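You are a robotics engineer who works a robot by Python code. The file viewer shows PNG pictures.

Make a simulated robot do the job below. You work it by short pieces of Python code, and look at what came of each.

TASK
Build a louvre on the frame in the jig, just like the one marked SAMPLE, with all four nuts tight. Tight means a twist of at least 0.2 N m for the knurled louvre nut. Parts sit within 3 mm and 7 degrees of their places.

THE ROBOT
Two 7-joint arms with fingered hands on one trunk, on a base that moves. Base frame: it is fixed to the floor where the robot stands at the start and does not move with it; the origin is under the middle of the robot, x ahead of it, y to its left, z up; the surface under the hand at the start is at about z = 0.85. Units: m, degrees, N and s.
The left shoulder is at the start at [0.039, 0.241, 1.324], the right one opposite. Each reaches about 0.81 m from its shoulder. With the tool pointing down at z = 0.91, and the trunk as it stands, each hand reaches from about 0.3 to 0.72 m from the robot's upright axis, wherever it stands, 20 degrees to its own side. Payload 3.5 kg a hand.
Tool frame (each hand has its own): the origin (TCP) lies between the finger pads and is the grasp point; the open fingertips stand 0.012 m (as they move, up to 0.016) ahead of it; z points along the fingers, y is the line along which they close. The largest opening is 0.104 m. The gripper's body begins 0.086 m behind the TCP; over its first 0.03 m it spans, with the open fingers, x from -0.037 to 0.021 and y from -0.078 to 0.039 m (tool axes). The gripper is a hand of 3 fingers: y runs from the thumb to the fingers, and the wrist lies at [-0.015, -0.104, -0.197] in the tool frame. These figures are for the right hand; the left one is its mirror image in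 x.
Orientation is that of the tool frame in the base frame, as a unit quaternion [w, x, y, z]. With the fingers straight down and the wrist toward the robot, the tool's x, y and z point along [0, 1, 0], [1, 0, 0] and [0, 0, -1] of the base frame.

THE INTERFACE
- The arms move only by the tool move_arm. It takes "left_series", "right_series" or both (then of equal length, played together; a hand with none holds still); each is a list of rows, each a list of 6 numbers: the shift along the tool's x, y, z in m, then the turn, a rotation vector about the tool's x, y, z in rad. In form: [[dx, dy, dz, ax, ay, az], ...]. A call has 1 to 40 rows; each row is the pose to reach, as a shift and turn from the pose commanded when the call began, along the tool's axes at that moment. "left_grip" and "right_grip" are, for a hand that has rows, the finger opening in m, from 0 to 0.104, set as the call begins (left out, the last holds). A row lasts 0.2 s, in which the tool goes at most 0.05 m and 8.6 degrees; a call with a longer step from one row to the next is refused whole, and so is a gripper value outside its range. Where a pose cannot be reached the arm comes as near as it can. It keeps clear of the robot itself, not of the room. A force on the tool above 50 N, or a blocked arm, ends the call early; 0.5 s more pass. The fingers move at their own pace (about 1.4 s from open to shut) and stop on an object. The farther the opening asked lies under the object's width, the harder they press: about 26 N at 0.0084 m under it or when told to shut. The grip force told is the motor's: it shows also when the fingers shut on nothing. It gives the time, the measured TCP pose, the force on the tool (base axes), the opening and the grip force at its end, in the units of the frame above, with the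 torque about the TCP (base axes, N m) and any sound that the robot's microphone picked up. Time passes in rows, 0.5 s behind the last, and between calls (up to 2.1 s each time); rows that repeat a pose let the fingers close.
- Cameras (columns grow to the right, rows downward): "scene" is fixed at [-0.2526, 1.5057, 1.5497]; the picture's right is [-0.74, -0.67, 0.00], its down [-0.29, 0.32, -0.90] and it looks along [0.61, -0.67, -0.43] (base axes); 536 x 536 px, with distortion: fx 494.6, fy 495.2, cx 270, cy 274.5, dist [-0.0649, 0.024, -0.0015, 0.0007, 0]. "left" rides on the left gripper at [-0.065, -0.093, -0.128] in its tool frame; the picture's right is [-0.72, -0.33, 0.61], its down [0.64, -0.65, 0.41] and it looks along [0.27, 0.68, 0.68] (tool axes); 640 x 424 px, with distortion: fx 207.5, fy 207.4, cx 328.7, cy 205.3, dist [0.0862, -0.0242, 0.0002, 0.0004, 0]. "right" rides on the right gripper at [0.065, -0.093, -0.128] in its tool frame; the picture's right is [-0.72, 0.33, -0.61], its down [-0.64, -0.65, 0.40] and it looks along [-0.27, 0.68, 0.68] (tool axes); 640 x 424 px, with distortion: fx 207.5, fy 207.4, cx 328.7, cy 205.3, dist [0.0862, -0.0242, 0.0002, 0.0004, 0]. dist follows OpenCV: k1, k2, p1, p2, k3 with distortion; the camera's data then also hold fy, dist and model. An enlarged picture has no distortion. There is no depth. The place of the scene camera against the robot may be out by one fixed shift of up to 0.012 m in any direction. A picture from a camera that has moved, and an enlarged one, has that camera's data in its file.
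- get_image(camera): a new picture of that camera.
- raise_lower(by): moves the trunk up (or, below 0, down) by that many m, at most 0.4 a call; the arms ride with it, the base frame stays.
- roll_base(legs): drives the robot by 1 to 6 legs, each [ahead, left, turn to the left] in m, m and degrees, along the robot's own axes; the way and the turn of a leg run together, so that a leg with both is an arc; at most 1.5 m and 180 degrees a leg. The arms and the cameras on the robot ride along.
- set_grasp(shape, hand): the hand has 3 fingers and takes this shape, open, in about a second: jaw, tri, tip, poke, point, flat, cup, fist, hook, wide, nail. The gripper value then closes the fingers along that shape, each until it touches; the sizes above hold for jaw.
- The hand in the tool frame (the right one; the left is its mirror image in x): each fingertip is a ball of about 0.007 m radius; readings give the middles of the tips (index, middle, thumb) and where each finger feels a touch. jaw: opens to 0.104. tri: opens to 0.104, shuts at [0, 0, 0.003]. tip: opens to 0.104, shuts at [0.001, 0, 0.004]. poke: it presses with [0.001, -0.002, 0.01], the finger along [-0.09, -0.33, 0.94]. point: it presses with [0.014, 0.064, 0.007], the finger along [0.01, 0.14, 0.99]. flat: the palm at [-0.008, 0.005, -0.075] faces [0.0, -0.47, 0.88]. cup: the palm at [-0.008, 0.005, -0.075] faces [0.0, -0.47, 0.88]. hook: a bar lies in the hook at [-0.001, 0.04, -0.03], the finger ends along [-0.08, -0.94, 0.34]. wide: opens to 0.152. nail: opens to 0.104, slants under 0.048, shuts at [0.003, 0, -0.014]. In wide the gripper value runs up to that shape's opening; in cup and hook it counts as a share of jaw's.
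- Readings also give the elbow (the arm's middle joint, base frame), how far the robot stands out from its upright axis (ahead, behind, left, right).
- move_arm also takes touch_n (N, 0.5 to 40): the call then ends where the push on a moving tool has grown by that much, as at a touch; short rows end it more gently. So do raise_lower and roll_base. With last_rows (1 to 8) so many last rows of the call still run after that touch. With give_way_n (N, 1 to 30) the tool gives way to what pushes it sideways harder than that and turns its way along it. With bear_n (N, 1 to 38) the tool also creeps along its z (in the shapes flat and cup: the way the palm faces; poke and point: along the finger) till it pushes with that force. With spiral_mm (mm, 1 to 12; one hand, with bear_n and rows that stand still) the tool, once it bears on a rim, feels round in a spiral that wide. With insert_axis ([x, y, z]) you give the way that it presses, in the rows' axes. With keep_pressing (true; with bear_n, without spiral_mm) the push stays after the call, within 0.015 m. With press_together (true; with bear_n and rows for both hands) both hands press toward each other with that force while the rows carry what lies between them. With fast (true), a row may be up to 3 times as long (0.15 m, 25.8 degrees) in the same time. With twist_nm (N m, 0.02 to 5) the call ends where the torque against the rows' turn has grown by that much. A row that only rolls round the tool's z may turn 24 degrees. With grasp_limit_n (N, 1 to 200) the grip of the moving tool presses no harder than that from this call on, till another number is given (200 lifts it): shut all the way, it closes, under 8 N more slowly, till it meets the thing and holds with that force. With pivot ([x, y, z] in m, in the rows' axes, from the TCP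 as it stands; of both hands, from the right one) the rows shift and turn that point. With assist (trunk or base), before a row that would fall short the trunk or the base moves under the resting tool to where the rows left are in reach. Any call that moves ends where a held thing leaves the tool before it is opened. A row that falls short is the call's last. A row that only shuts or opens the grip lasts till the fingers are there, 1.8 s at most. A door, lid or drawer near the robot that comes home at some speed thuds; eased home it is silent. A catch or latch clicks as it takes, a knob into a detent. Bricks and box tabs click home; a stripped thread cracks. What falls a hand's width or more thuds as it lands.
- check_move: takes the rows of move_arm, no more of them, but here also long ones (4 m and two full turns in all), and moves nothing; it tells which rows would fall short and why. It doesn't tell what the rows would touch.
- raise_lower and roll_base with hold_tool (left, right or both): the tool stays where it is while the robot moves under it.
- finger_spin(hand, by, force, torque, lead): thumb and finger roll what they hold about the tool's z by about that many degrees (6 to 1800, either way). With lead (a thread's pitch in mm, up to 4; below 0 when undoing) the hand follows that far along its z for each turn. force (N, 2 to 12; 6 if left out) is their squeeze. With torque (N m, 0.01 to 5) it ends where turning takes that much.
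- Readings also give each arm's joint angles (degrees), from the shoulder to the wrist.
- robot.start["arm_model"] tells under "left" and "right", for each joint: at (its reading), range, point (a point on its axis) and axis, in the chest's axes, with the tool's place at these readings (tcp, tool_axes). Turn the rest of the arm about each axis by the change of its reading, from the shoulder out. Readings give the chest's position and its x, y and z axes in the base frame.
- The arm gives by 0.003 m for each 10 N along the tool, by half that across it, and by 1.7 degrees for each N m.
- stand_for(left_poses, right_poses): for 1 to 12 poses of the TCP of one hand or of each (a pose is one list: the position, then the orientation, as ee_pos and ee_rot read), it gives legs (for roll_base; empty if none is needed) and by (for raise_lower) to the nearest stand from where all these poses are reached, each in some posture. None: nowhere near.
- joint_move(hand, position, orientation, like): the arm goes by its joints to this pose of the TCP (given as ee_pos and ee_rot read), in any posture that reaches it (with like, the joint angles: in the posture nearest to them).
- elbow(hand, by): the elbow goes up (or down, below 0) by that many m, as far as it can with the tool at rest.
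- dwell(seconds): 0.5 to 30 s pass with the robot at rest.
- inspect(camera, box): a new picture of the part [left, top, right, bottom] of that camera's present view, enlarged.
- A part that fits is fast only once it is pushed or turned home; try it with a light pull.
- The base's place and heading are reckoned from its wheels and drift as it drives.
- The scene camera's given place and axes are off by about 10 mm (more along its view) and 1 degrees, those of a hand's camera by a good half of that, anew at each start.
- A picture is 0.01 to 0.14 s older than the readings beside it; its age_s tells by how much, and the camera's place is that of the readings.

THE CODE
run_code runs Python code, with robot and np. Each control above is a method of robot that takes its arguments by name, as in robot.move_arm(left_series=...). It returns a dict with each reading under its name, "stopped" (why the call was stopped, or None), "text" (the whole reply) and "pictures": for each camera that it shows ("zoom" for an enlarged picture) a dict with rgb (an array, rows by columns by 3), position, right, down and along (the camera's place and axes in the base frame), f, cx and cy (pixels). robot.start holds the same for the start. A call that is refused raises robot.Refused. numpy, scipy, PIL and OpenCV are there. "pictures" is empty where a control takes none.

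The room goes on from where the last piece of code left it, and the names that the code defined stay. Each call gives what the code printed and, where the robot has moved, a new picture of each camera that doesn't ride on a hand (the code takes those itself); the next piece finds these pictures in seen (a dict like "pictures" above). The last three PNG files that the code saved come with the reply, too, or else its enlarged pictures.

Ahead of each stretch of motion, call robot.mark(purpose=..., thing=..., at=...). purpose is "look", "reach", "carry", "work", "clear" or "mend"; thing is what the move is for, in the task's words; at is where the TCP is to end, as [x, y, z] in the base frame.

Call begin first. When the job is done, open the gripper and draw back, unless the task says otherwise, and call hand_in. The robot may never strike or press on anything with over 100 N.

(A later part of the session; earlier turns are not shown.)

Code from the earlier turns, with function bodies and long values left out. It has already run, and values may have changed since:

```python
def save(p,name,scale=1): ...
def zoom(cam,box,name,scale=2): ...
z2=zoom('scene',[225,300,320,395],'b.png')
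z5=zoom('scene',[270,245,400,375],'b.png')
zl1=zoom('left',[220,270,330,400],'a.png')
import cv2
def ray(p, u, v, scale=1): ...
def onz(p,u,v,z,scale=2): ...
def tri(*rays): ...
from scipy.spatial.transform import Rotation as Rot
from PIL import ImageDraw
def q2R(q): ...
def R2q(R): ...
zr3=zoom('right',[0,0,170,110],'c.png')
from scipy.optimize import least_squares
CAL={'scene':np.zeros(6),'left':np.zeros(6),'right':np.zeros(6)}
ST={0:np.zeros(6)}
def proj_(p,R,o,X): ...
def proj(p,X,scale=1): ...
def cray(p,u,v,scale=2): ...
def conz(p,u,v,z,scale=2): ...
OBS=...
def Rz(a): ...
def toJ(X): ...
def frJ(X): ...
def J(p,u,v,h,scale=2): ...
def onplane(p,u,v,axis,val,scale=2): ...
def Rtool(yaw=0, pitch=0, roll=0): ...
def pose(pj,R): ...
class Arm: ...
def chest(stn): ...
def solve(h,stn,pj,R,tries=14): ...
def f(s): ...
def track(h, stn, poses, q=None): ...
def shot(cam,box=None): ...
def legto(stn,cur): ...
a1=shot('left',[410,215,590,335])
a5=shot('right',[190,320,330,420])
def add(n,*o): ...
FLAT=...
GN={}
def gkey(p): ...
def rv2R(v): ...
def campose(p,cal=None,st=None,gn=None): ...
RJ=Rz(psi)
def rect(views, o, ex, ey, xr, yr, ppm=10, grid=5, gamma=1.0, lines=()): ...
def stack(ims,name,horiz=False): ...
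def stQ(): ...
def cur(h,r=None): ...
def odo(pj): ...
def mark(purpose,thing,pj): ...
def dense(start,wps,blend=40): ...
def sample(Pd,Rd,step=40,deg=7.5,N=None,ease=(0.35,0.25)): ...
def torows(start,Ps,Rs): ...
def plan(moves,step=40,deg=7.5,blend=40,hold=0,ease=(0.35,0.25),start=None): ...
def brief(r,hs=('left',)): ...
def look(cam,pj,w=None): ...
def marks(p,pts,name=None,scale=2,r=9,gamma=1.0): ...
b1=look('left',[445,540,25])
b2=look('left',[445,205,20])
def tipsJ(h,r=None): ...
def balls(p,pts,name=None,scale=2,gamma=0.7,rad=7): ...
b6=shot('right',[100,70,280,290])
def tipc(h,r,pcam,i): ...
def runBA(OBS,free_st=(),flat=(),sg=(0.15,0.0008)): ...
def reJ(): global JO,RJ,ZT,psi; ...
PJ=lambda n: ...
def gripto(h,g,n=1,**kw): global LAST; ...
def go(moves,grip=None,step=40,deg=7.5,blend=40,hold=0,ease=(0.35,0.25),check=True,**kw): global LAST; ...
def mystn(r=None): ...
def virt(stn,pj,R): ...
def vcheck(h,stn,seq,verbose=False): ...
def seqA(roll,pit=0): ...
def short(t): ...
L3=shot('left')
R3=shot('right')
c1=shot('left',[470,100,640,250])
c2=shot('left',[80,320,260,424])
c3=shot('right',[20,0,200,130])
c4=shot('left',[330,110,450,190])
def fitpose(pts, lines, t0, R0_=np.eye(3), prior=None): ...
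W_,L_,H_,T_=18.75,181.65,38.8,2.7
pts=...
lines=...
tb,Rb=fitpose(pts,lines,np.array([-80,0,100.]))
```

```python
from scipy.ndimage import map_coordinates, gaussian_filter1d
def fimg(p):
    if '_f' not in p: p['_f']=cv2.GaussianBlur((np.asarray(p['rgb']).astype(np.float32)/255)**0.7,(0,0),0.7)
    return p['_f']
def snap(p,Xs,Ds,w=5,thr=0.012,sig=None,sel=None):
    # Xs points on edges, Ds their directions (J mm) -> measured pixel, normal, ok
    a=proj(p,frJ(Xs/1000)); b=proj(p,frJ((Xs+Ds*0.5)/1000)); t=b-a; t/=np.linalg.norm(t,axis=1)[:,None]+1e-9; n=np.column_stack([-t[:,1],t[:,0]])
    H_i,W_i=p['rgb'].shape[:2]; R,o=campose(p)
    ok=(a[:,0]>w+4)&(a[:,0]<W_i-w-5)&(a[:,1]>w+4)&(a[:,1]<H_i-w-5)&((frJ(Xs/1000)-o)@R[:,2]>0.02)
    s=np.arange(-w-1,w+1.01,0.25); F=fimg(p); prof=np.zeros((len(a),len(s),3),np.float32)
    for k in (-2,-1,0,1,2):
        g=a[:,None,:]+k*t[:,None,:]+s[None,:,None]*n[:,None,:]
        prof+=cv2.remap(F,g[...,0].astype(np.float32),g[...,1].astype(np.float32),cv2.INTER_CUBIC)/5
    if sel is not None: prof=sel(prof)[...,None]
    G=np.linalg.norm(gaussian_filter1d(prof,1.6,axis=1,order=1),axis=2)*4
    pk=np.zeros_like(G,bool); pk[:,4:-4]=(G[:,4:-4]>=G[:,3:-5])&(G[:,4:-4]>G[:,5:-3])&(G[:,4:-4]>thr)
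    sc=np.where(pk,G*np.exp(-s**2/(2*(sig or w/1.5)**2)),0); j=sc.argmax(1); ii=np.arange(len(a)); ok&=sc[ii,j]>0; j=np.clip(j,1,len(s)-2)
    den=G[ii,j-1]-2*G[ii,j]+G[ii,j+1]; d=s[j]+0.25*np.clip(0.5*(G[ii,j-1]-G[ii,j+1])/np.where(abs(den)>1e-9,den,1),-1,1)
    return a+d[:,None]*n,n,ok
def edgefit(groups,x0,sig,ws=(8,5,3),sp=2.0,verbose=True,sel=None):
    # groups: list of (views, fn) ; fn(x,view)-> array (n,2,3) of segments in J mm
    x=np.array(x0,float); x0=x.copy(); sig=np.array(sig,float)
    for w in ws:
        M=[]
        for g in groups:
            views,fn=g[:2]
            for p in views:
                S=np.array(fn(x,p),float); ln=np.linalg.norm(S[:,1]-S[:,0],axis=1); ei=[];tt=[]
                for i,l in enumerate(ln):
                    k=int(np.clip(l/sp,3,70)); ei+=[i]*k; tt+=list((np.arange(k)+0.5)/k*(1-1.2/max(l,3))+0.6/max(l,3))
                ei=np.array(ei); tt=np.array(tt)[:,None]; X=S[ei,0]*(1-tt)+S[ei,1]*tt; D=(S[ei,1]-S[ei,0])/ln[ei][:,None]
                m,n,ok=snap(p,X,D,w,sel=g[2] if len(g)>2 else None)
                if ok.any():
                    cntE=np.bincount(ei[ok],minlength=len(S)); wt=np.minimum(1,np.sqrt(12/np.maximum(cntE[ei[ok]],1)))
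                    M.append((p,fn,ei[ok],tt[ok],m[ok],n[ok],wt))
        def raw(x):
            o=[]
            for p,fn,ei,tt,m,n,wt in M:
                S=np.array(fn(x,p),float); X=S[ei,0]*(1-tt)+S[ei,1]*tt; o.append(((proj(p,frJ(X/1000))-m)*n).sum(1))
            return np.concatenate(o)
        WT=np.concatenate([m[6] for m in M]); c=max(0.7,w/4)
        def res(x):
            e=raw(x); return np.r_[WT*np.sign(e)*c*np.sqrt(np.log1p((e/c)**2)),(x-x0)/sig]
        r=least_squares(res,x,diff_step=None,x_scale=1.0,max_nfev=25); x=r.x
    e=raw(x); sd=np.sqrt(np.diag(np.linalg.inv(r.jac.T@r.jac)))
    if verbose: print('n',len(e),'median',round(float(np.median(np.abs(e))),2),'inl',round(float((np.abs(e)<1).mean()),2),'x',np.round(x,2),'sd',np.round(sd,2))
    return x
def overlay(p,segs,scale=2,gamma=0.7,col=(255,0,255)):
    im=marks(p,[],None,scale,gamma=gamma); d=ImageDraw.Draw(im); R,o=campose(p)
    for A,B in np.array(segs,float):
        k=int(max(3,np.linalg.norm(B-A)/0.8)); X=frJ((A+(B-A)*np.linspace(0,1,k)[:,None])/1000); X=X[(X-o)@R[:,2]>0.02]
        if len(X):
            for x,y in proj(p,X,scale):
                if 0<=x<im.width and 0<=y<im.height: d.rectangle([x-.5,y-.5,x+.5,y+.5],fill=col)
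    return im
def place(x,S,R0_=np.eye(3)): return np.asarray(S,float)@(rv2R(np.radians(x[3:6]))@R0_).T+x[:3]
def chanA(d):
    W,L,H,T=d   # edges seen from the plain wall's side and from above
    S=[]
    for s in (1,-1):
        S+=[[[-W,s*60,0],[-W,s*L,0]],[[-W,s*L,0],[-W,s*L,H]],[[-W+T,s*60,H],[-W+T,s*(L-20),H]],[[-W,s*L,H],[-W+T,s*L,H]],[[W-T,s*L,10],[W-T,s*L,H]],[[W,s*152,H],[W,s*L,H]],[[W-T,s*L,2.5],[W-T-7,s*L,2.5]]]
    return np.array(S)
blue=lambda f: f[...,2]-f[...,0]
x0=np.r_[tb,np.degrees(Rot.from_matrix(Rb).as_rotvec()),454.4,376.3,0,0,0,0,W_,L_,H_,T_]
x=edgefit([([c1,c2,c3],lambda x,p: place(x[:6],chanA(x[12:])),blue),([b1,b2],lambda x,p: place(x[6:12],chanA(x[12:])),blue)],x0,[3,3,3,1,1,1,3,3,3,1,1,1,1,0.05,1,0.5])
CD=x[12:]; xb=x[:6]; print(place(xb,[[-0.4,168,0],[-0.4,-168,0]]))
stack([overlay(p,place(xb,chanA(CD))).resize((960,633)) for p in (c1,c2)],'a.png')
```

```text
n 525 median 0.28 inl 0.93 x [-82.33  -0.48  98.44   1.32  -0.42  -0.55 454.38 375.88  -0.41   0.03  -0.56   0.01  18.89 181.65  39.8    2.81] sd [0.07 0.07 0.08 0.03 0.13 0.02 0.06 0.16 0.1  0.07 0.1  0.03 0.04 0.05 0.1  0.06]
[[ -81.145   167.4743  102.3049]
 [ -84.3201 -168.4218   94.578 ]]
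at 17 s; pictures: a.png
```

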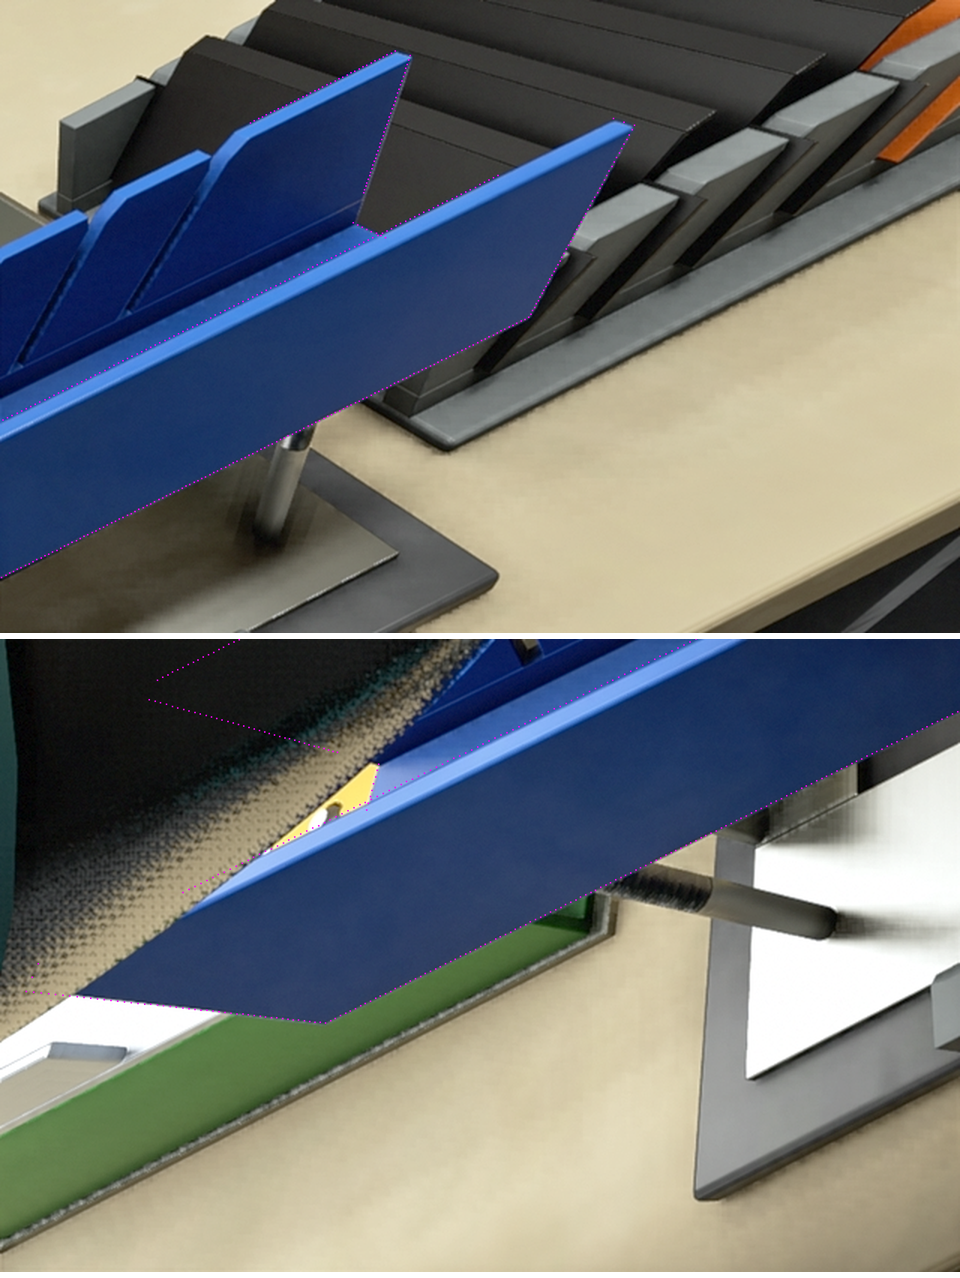

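```python
STUD={n:np.r_[(PJ('S'+n)[:2]*2+PJ('B'+n)[:2])/3,70.5] for n in ('nm','np','fm','fp')}; print(STUD)
FU,FV,FH=99.7,185.4,9.4
def studsegs(p,c,h0=13,h1=66,r=3.0):
    R,o=campose(p); d=toJ(o)*1000-c; d[2]=0; d/=np.linalg.norm(d); n=np.array([-d[1],d[0],0]); c=np.array([c[0],c[1],0])
    return [[c+s*r*n+[0,0,h0],c+s*r*n+[0,0,h1]] for s in (1,-1)]
def jigsegs(p,side,h1=66):
    s=-1 if side=='n' else 1; S=[]
    for e,k in ((-1,'m'),(1,'p')):
        S+=studsegs(p,STUD[side+k],13,h1); S+=[[[s*FU,e*152,FH],[s*FU,e*FV,FH]],[[s*FU,e*FV,FH],[s*62,e*FV,FH]]]
    return np.array(S,float)
def xT(x): return np.array(x[:3],float),rv2R(np.radians(x[3:6]))
def Tx(t,R): return np.r_[t,np.degrees(Rot.from_matrix(R).as_rotvec())]
def tool_for(h,part_now,part_want,tool=None):
    # tool pose that takes the held part from part_now to part_want (J mm, J axes)
    p,R=tool or cur(h); t0,R0_=part_now; t1,R1=part_want; D=R1@R0_.T
    return t1+D@(p-t0),RJ@D@RJ.T@R
def carried(h,part0,tool0):
    p,R=cur(h); D=RJ.T@R@tool0[1].T@RJ; return p+D@(part0[0]-tool0[0]),D@part0[1]
yawN=-np.arctan2(STUD['np'][0]-STUD['nm'][0],336); midN=(STUD['np']+STUD['nm'])/2
want=lambda h:(np.array([midN[0]+0.5,midN[1],h]),Rz(yawN))
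tool0=cur('left'); tgt=tool_for('left',xT(xb),want(76))
r=go({'left':[tgt]},{'left':0.025},step=10,deg=1,hold=1)
def measure_blue():
    global d1,d2,d3
    pr=carried('left',xT(xb),tool0)
    d1=look('left',[-92,-170,62],170); d2=look('left',[-92,170,55],170); d3=look('right',[-92,-165,62],130)
    xj=edgefit([([d1,d2],lambda x,p: place(x,jigsegs(p,'n',55)))],np.zeros(6),[1,1,1,.15,.15,.15])
    xc=edgefit([([d1,d2],lambda x,p: place(x,chanA(CD)),blue)],Tx(*pr),[2,2,2,1,.7,1],ws=(14,8,4,3))
    tj,Rj=xT(xj); tc,Rc=xT(xc); rel=(Rj.T@(tc-tj),Rj.T@Rc); print('pred',Tx(*pr),'rel',Tx(*rel)); print(place(Tx(*rel),[[-0.5,168,0],[-0.5,-168,0]]))
    stack([overlay(p,np.concatenate([place(xc,chanA(CD)),place(xj,jigsegs(p,'n',55))])).resize((960,633)) for p in (d1,d2)],'a.png')
    overlay(d3,np.concatenate([place(Tx(*rel),chanA(CD)),jigsegs(d3,'n')])).save('b.png')
    return rel
rel=measure_blue()
```

```text
{'nm': array([ -79.5802, -167.8595,   70.5   ]), 'np': array([-80.0355, 167.6544,  70.5   ]), 'fm': array([  80.0542, -167.9874,   70.5   ]), 'fp': array([ 79.9133, 168.1758,  70.5   ])}
t 18.2 stopped: None
left J [-80.5   2.4 102.9] F [-0.2  1.  -2.3] T [ 0.01 -0.01 -0.02] w 0.0313 g 18.8 q [-1.9, 4.9, -36.9, 124.9, -41.2, -97.0, 87.1]
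  | left_touch: [[-0.0061, 0.0185, 0.0027], [0.0109, 0.0193, 0.0032], [0.0, -0.0182, 0.0025]]
  | left joints allow a turn about the tool's z of: [140.0, -10.0]
n 118 median 0.27 inl 0.93 x [0.43 0.22 0.87 0.27 0.02 0.06] sd [0.06 0.14 0.19 0.09 0.12 0.04]
n 223 median 0.29 inl 0.91 x [-79.11   0.61  76.45   0.11  -1.4   -0.18] sd [0.05 0.45 0.09 0.12 0.09 0.07]
pred [-80.3315   1.2795  75.659    0.2384  -0.148   -0.0353] rel [-79.5588   0.8179  75.5556  -0.1542  -1.4147  -0.233 ]
[[ -79.3699  168.8179   75.0998]
 [ -80.7474 -167.1781   75.9868]]
at 18 s; pictures: scene, a.png, b.png
```

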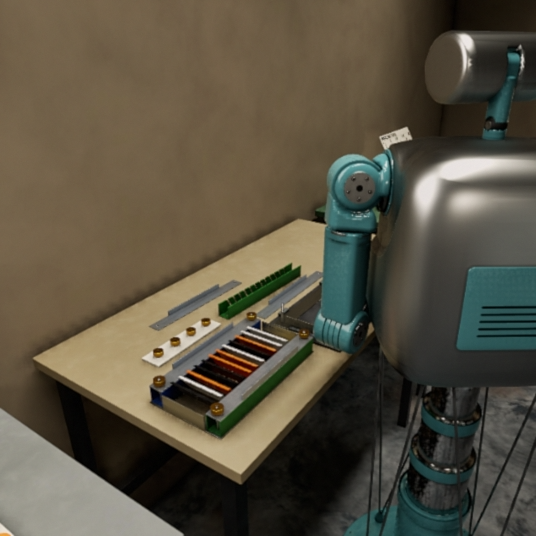

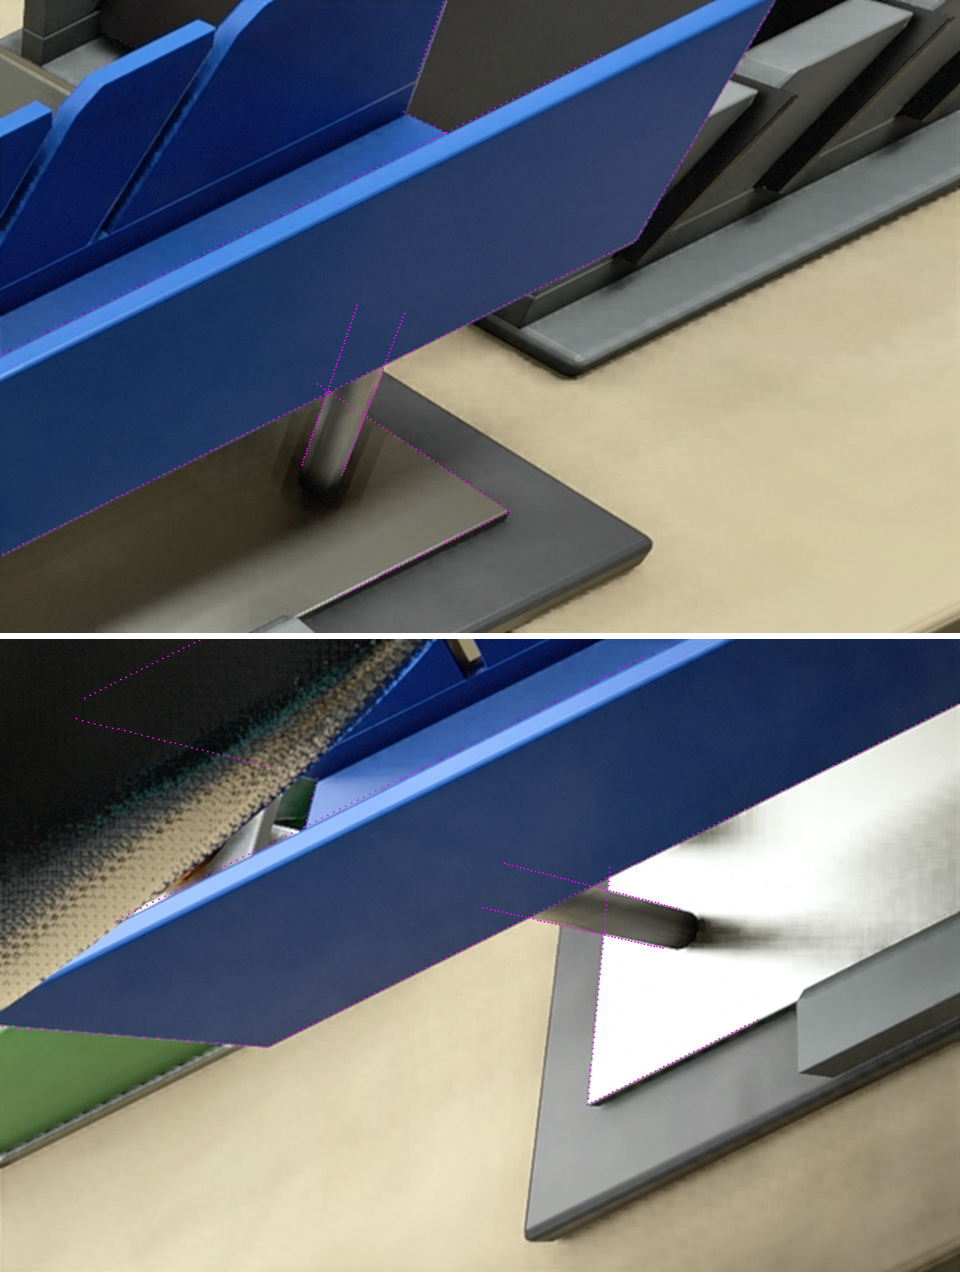

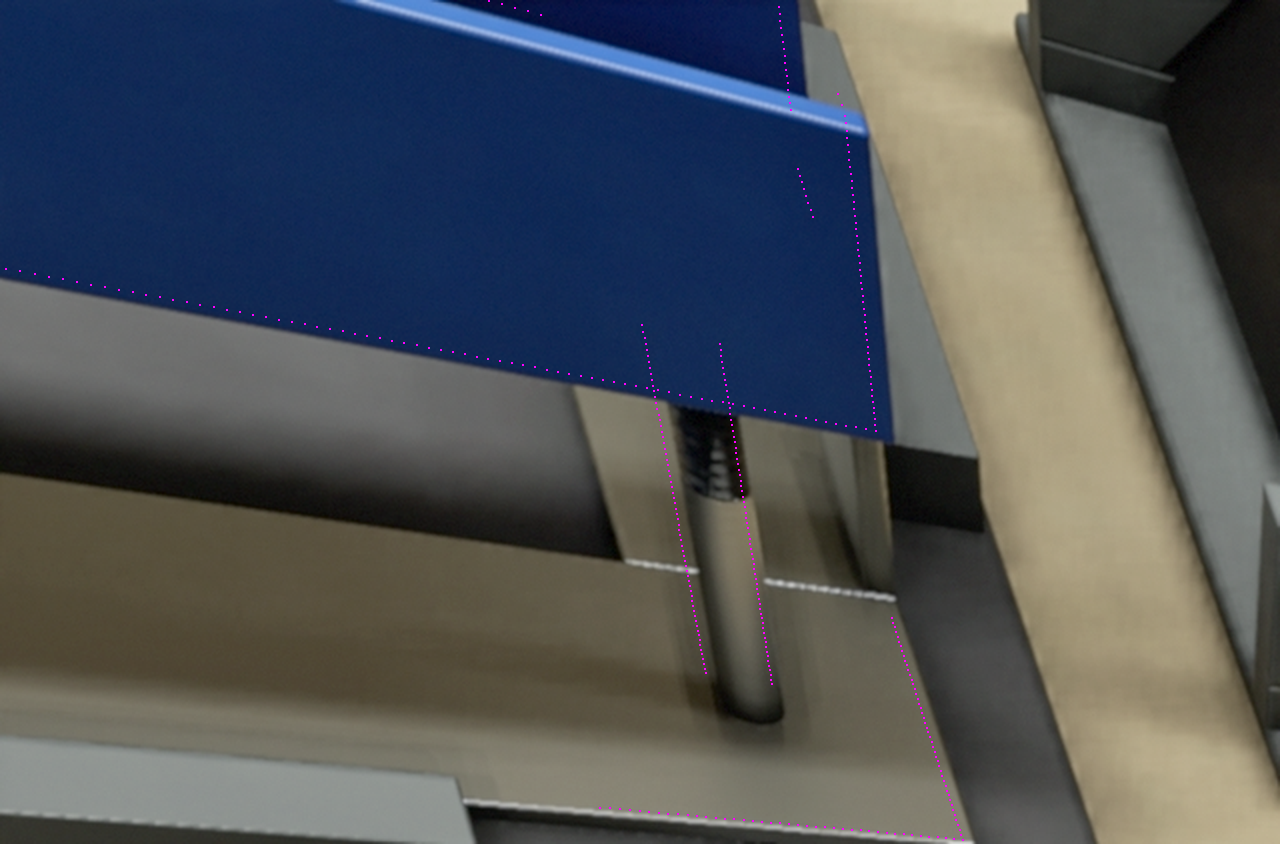

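```python
relc=(rel[0]+[0,-0.5,0],rel[1])
t1=tool_for('left',relc,want(73.5)); t2=tool_for('left',relc,want(8.0))
S0_=cur('left'); Ps=[t1[0]]+[t1[0]+(t2[0]-t1[0])*k for k in np.r_[0.04,0.08,0.12,np.linspace(0.19,1,13)]]
mark('carry','blue channel',t2[0])
LAST=robot.move_arm(left_series=torows(S0_,Ps,[t1[1]]*len(Ps)),touch_n=7); brief(LAST); print('target',t2[0])
save(shot('left'),'a.png',2)
```

```text
t 19.7 stopped: stopped in row 5 (left hand): the force on the tool changed by as much as was asked; the commanded pose now lies on the row's line, as far along as the tool got
left J [-78.5  -0.6  99.6] F [-0.8  0.5 -0.5] T [ 0.03 -0.02  0.02] w 0.0312 g 18.4 q [-2.1, 4.4, -35.7, 124.1, -39.9, -96.2, 87.5]
  | left_touch: [[-0.0057, 0.0193, 0.0044], [0.0109, 0.0191, 0.0045], [0.0001, -0.0188, 0.003]]
  | left joints allow a turn about the tool's z of: [140.0, -10.0]
  | stopped in row 5 (left hand): the force on the tool changed by as much as was asked; the commanded pose now lies on the row's line, as far along as the tool got
target [-79.5911   1.8755  35.3494]
at 20 s; pictures: scene, a.png
```

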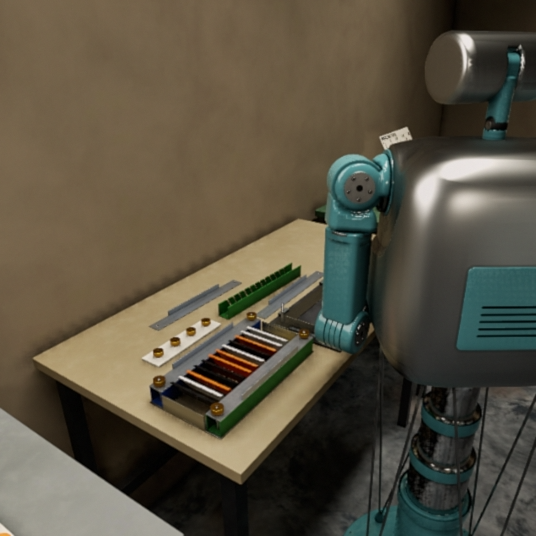

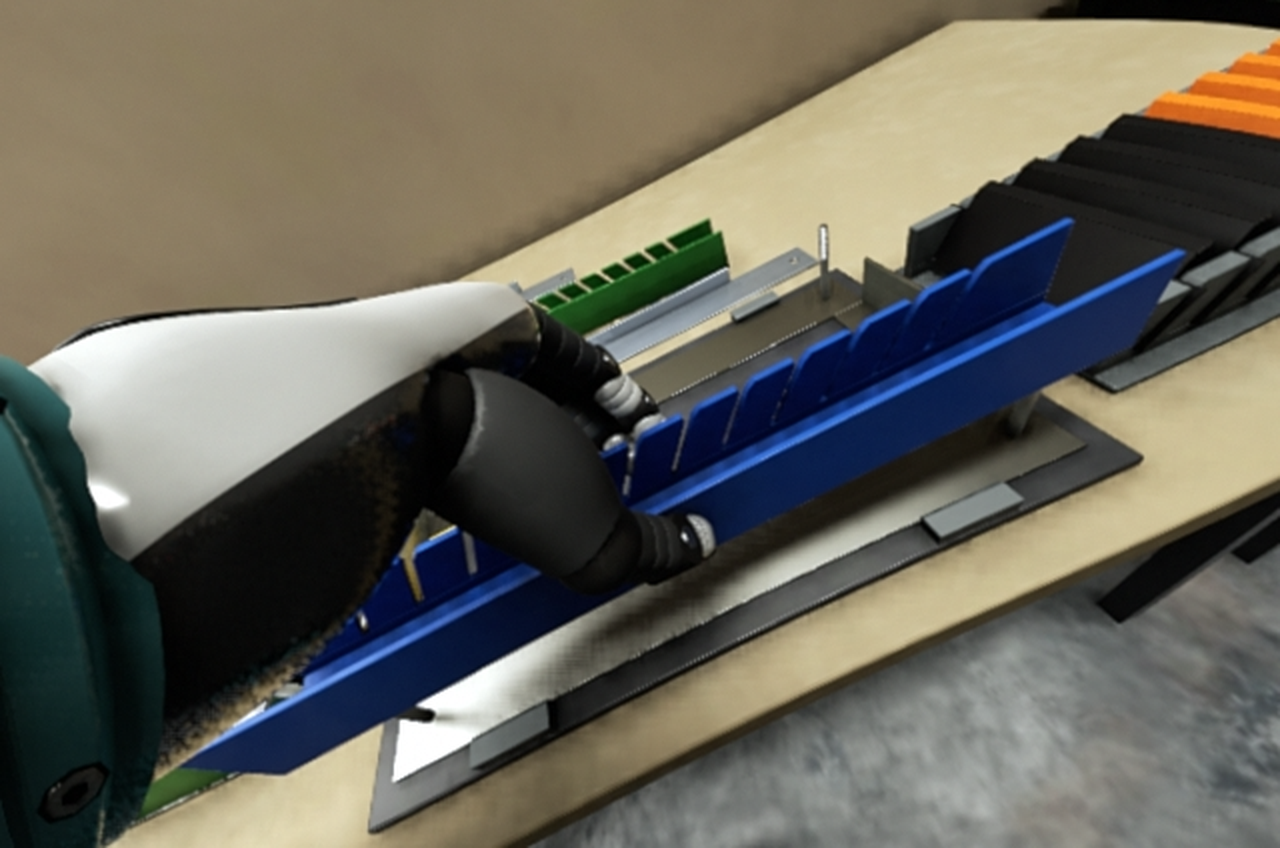

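```python
xb=Tx(*rel); tool0=S0_
rel=measure_blue(); print(cur('left'))
```

```text
n 104 median 0.26 inl 0.97 x [ 0.27 -0.51  0.65  0.16 -0.01  0.11] sd [0.06 0.15 0.2  0.09 0.13 0.04]
n 194 median 0.3 inl 0.91 x [-77.77  -2.75  68.97  -0.5    1.03   0.69] sd [0.07 0.43 0.14 0.14 0.1  0.08]
pred [-78.2498  -2.2379  72.244   -0.2937   0.0876   0.2346] rel [-78.0319  -1.8907  68.3355  -0.6583   1.0348   0.5752]
[[ -80.2356  166.0848   66.4298]
 [ -76.8279 -169.8761   70.2593]]
(array([-78.4928,  -0.6202,  99.5845]), array([[-0.1444,  0.9848,  0.0969],
       [ 0.9219,  0.1695, -0.3484],
       [-0.3595,  0.039 , -0.9323]]))
at 20 s; pictures: a.png, b.png
```

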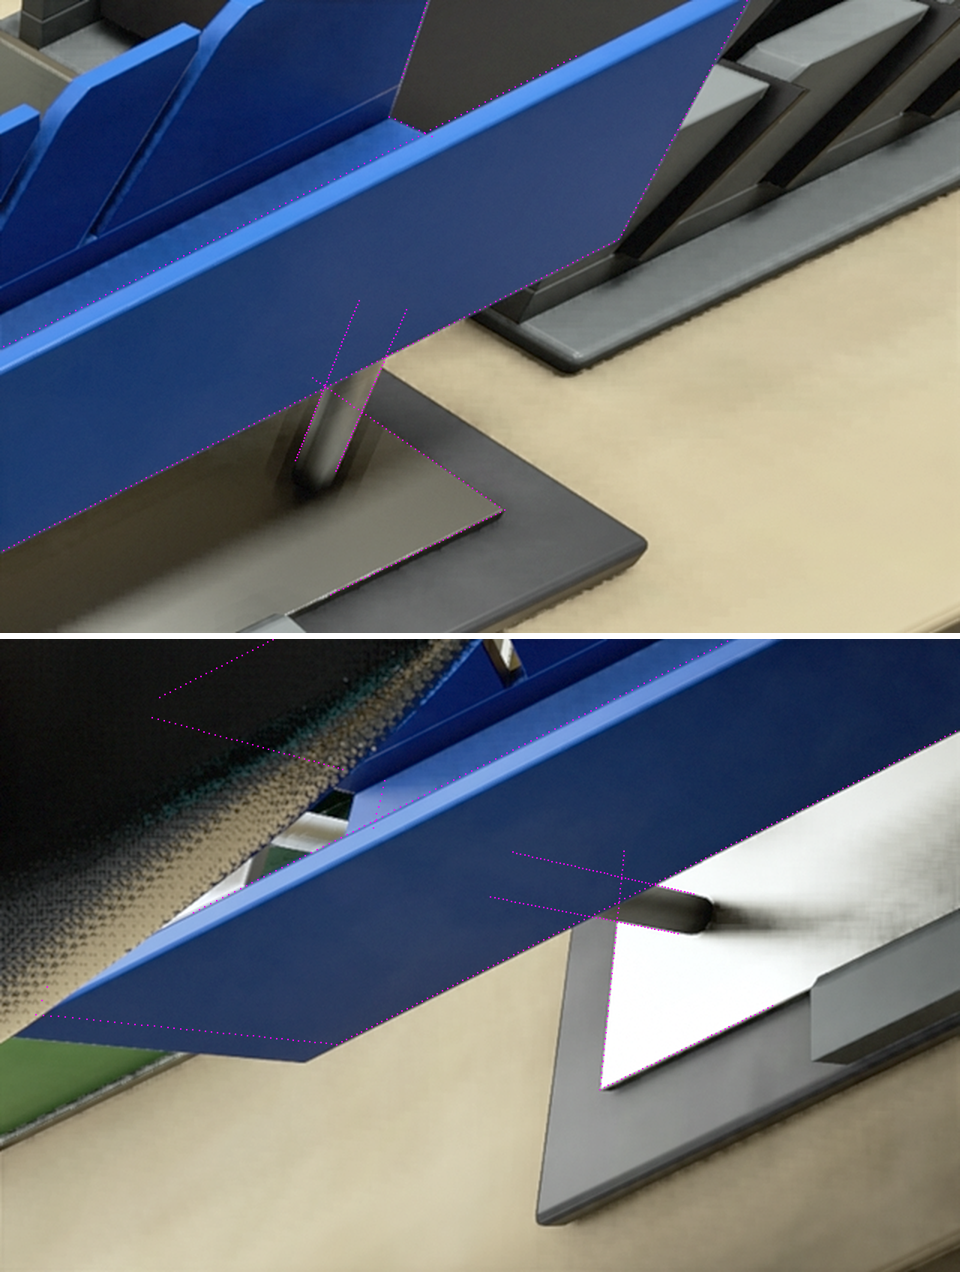

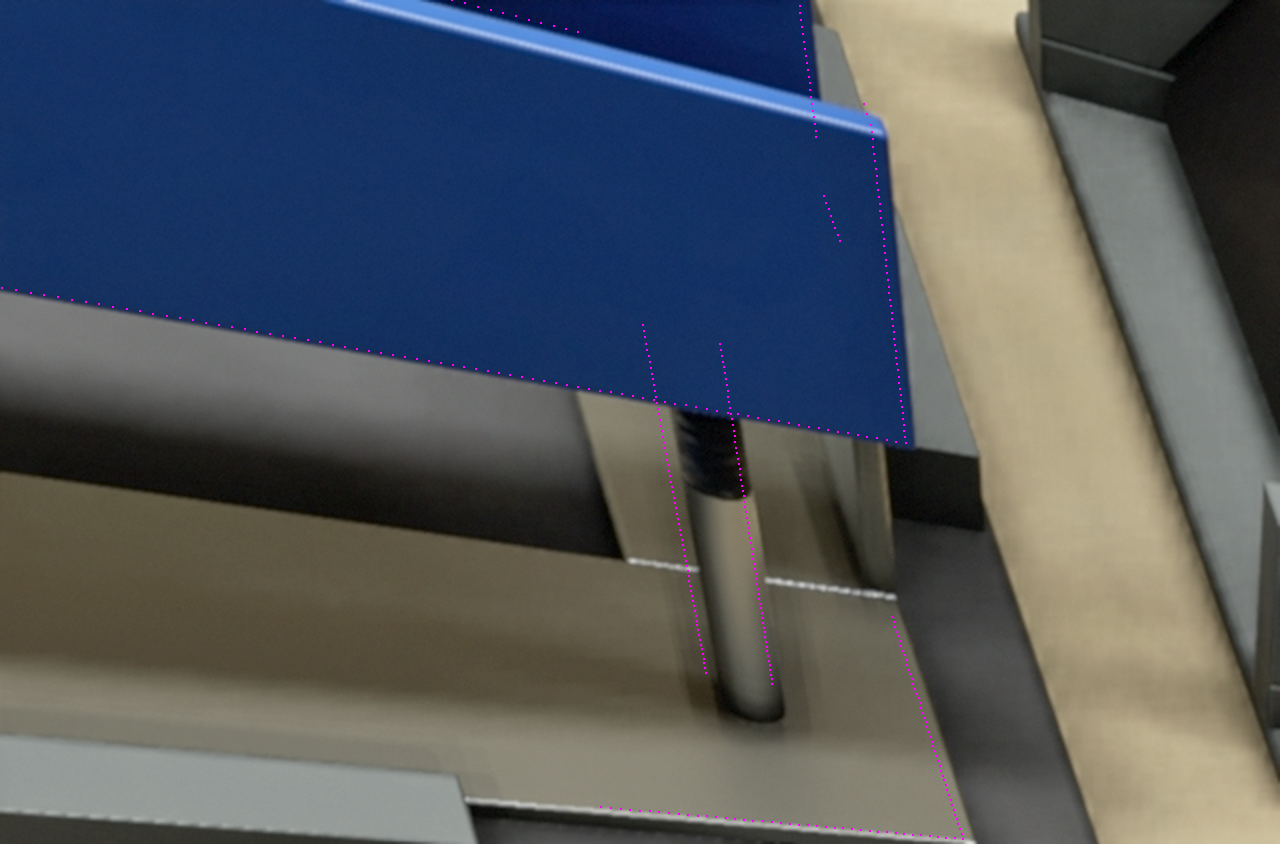

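```python
W_,L_,H_,T_=CD
pts=[(d2,405,564,[-W_,L_,0]),(d2,471,205,[W_-T_,L_,2.7]),(d1,827,321,[-W_,-L_,0]),(d1,520,156,[W_-T_,-L_,2.7])]
lines=[(d1,0,737,[-W_,-L_,0],[-W_,L_,0]),(d2,1279,124,[-W_,-L_,0],[-W_,L_,0]),(d2,20,530,[-W_,L_,0],[-W_,L_,H_]),(d1,996,0,[-W_,-L_,0],[-W_,-L_,H_])]
t_,R_=fitpose(pts,lines,rel[0],rel[1],prior=[5,5,5,5,5,5])
xj=edgefit([([d1,d2],lambda x,p: place(x,jigsegs(p,'n',35)))],np.zeros(6),[1,1,1,.15,.15,.15])
xc=edgefit([([d1,d2],lambda x,p: place(x,chanA(CD)),blue)],Tx(t_,R_),[2,2,2,1,.7,1],ws=(8,4,3))
tj,Rj=xT(xj); tc,Rc=xT(xc); rel=(Rj.T@(tc-tj),Rj.T@Rc); print('rel',Tx(*rel)); print(place(Tx(*rel),[[-0.5,168,0],[-0.5,-168,0]]))
stack([overlay(p,np.concatenate([place(xc,chanA(CD)),place(xj,jigsegs(p,'n',55))])).resize((960,633)) for p in (d1,d2)],'a.png')
```

```text
res [-1.2  1.5  2.6 -0.3 -0.5 -0.7 -2.8 -0.6  1.  -0.9 -0.6 -2.1  0.3  0.1  0.2 -0.2  0.1  0.6]
n 96 median 0.23 inl 0.99 x [ 0.27 -0.54  0.6   0.17  0.02  0.11] sd [0.06 0.15 0.2  0.09 0.13 0.04]
n 214 median 0.31 inl 0.93 x [-78.87  -1.24  71.21  -0.21   0.6    0.85] sd [0.05 0.48 0.08 0.13 0.09 0.08]
rel [-79.1688  -0.3417  70.5816  -0.3751   0.5746   0.742 ]
[[ -81.8498  167.6342   69.4979]
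 [ -77.4876 -168.3305   71.6754]]
at 20 s; pictures: a.png
```

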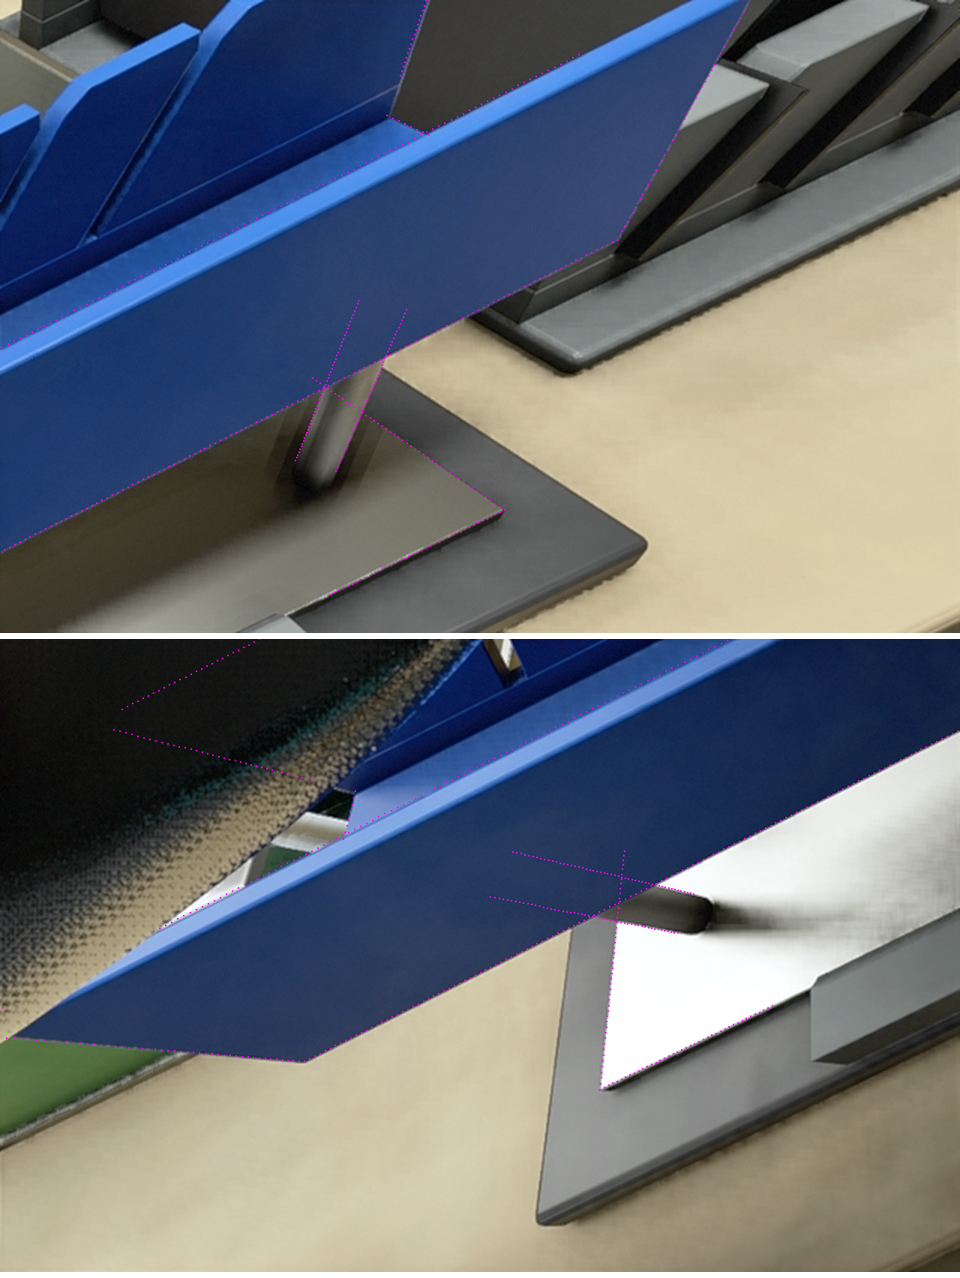

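```python
def register(views,segfn,sig=(0.8,0.15),ws=(10,5,3),verbose=True,reset=True):
    p0=views[0]; campose(p0); k=p0['_k']
    if reset: GN[k]=np.zeros(6)
    R,o=campose(p0); oj=toJ(o)*1000
    fn=lambda x,p:(np.asarray(segfn(p),float)-oj)@rv2R(np.radians(x[3:])).T+oj+x[:3]
    x=edgefit([(views,fn)],np.zeros(6),[sig[0]]*3+[sig[1]]*3,ws=ws,verbose=verbose)
    D=RJ@rv2R(np.radians(x[3:]))@RJ.T; t=RJ@x[:3]/1000
    R2=D.T@R; o2=o-D.T@t
    s=ST[p0['st']]; Q=rv2R(s[:3]); Rn=Q@p0['_R']; on=Q@np.array(p0['position'])+s[3:]
    GN[k]=np.r_[Rot.from_matrix(Rn.T@R2).as_rotvec(),Rn.T@(o2-on)]-CAL[p0['cam']]
    return x
def nearedge(p): return np.concatenate([jigsegs(p,'n',40),[[[-FU,-100,FH],[-FU,100,FH]]]])
register([d1,d2],nearedge); register([d3],nearedge)
xc=edgefit([([d1,d2,d3],lambda x,p: place(x,chanA(CD)),blue)],Tx(*rel),[2,2,2,1,.7,1],ws=(12,8,4,3))
print(place(xc,[[-0.5,168,0],[-0.5,-168,0]]))
overlay(d3,np.concatenate([place(xc,chanA(CD)),nearedge(d3)])).save('b.png')
```

```text
n 100 median 0.32 inl 0.97 x [ 0.02 -0.92  0.54  0.08 -0.06  0.07] sd [0.41 0.51 0.2  0.07 0.11 0.03]
n 49 median 0.32 inl 0.9 x [-0.58 -0.05  0.23 -0.16  0.07 -0.  ] sd [0.69 0.62 0.71 0.11 0.09 0.12]
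n 281 median 0.43 inl 0.89 x [-79.01  -1.58  70.6   -0.06   0.62   0.92] sd [0.05 0.04 0.07 0.03 0.09 0.01]
[[ -82.216   166.3905   70.4379]
 [ -76.805  -169.5657   70.7778]]
at 20 s; pictures: b.png
```

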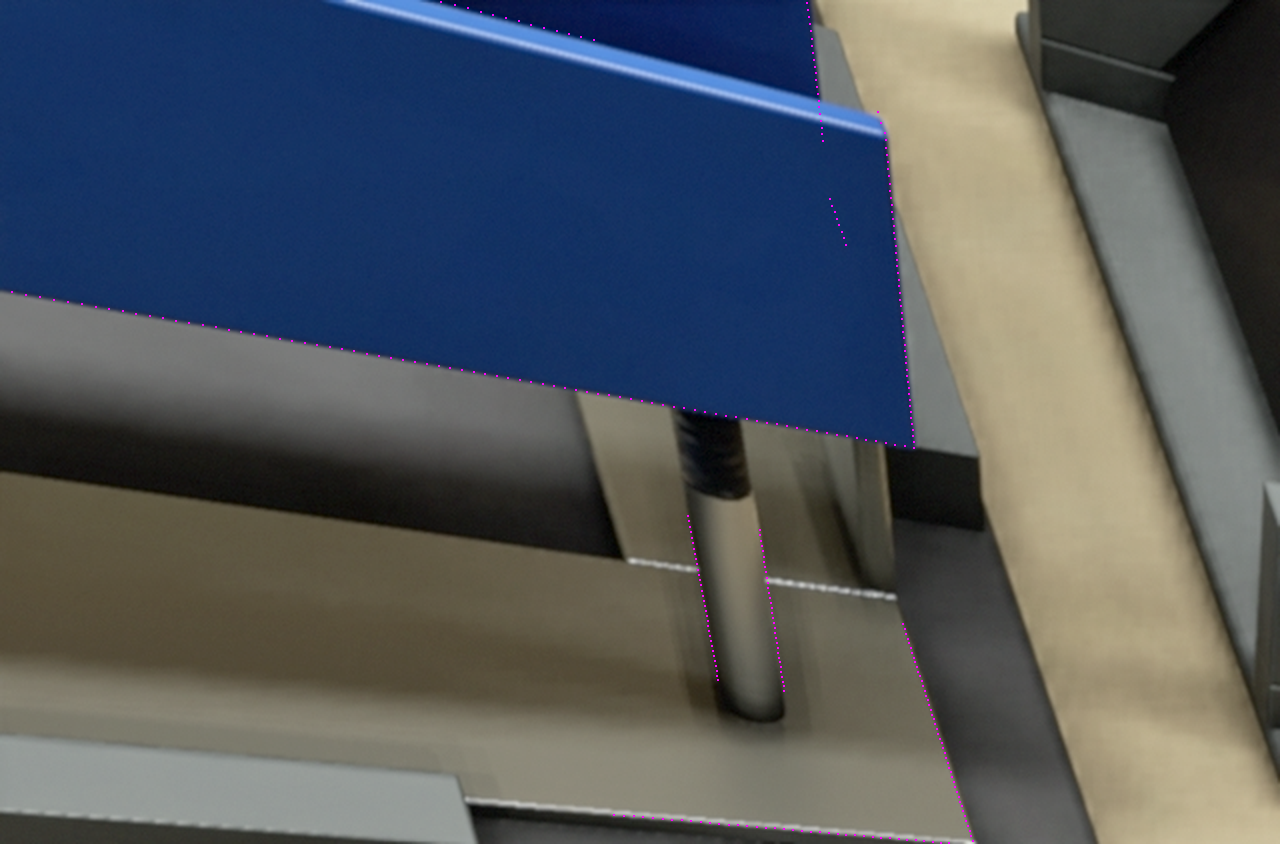

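```python
rel=xT(xc); tool0=cur('left'); xb=xc
t1=tool_for('left',rel,want(70.5)); t2=tool_for('left',rel,want(69.0))
LAST=robot.move_arm(left_series=torows(tool0,[t1[0],t1[0],t2[0]],[t1[1]]*3),touch_n=8); brief(LAST); print('target',t2[0])
def measure_blue(pr=None):
    global d1,d2,d3
    pr=pr or carried('left',xT(xb),tool0); h=pr[0][2]
    d1=look('left',[-92,-170,h*0.8+5],190); d2=look('left',[-92,170,h*0.7+5],180); d3=look('right',[-92,-165,h*0.7+5],140)
    register([d1,d2],nearedge); register([d3],nearedge)
    xc=edgefit([([d1,d2,d3],lambda x,p: place(x,chanA(CD)),blue)],Tx(*pr),[2,2,2,1,.7,1],ws=(30,18,8,4,3))
    print('pred',Tx(*pr)); print(place(xc,[[-0.5,168,0],[-0.5,-168,0]]))
    stack([overlay(p,np.concatenate([place(xc,chanA(CD)),nearedge(p)])).resize((768,506)) for p in (d1,d2,d3)],'a.png')
    return xc
xc=measure_blue()
```

```text
t 20.5 stopped: None
left J [-78.7  -0.1  97.2] F [ 0.5 -1.4  2.4] T [-0.02 -0.04  0.03] w 0.0312 g 18.8 q [-2.3, 5.0, -36.0, 124.4, -39.8, -95.7, 87.1]
  | left_touch: [[-0.007, 0.019, 0.0045], [0.0111, 0.0193, 0.0046], [-0.001, -0.0186, 0.0023]]
  | left joints allow a turn about the tool's z of: [140.0, -10.0]
target [-79.0899   0.8193  97.9871]
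n 101 median 0.26 inl 0.97 x [ 0.18 -0.34  0.89  0.13 -0.09  0.04] sd [0.41 0.51 0.21 0.07 0.11 0.04]
n 57 median 0.24 inl 0.95 x [-0.59 -0.08  0.19 -0.15  0.08 -0.  ] sd [0.69 0.62 0.72 0.11 0.09 0.11]
n 251 median 0.29 inl 0.92 x [-78.48  -1.12  70.38  -0.24  -4.39   0.76] sd [0.07 0.05 0.13 0.04 0.11 0.02]
pred [-78.9767  -0.9451  68.1963   0.1038   0.1103   0.0213]
[[ -81.1835  166.8562   69.5604]
 [ -76.7636 -169.1111   71.1169]]
at 21 s; pictures: scene, a.png
```

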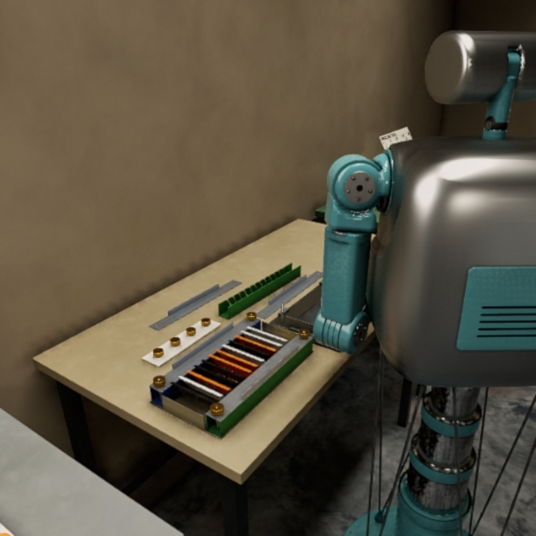

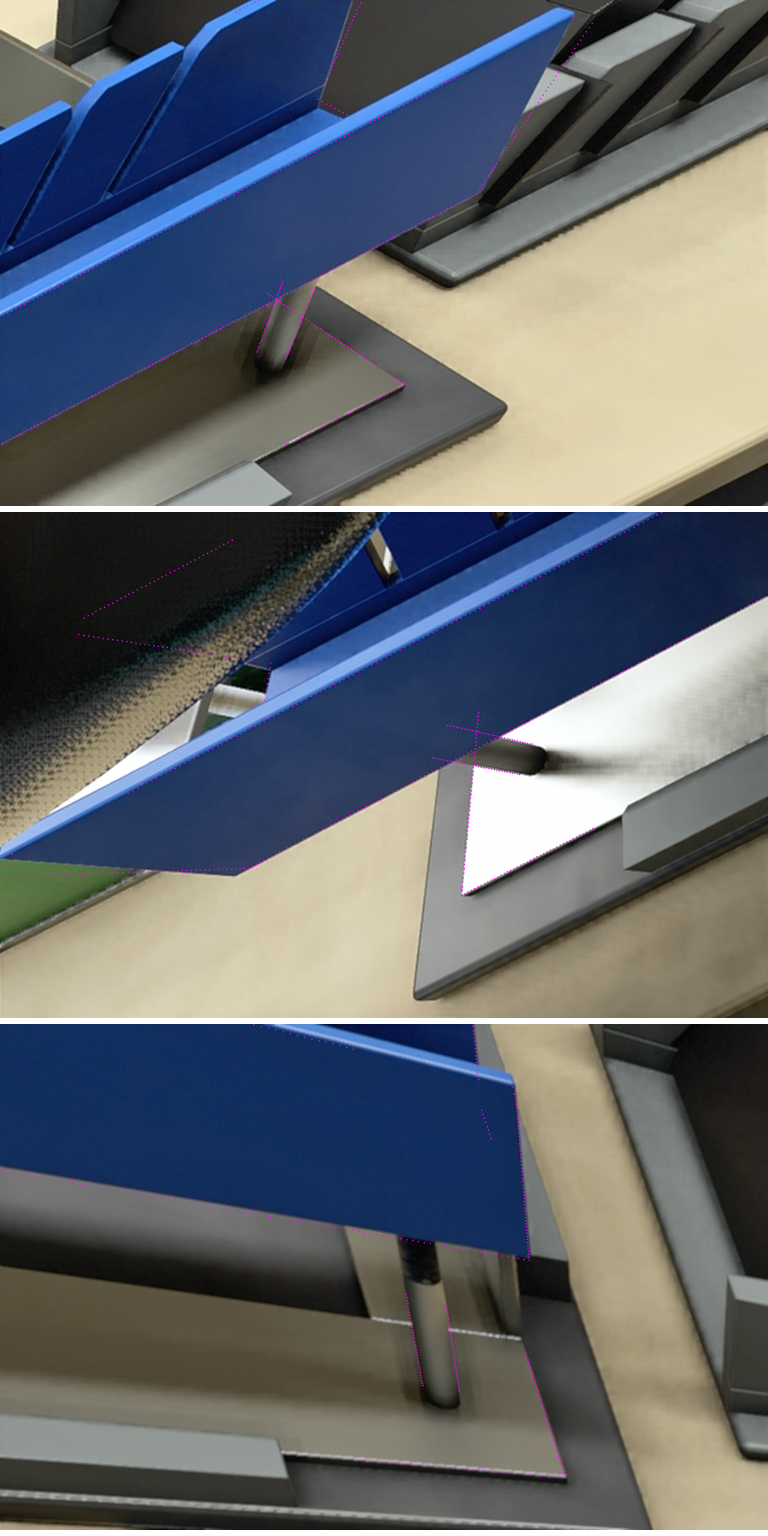

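```python
xc=edgefit([([d1,d2,d3],lambda x,p: place(x,chanA(CD)),blue)],xb,[2,2,2,1,.7,1],ws=(12,8,4,3))
print(place(xc,[[-0.5,168,0],[-0.5,-168,0]]))
stack([overlay(p,np.concatenate([place(xc,chanA(CD)),nearedge(p)])).resize((768,506)) for p in (d1,d2,d3)],'a.png')
print(Tx(*carried('left',xT(xb),tool0)))
```

```text
n 296 median 0.44 inl 0.92 x [-79.22  -1.21  70.64  -0.09   0.18   0.88] sd [0.05 0.04 0.08 0.03 0.1  0.01]
[[ -82.3044  166.7594   70.3932]
 [ -77.1415 -169.2006   70.8936]]
[-78.9767  -0.9451  68.1963   0.1038   0.1103   0.0213]
at 21 s; pictures: a.png
```

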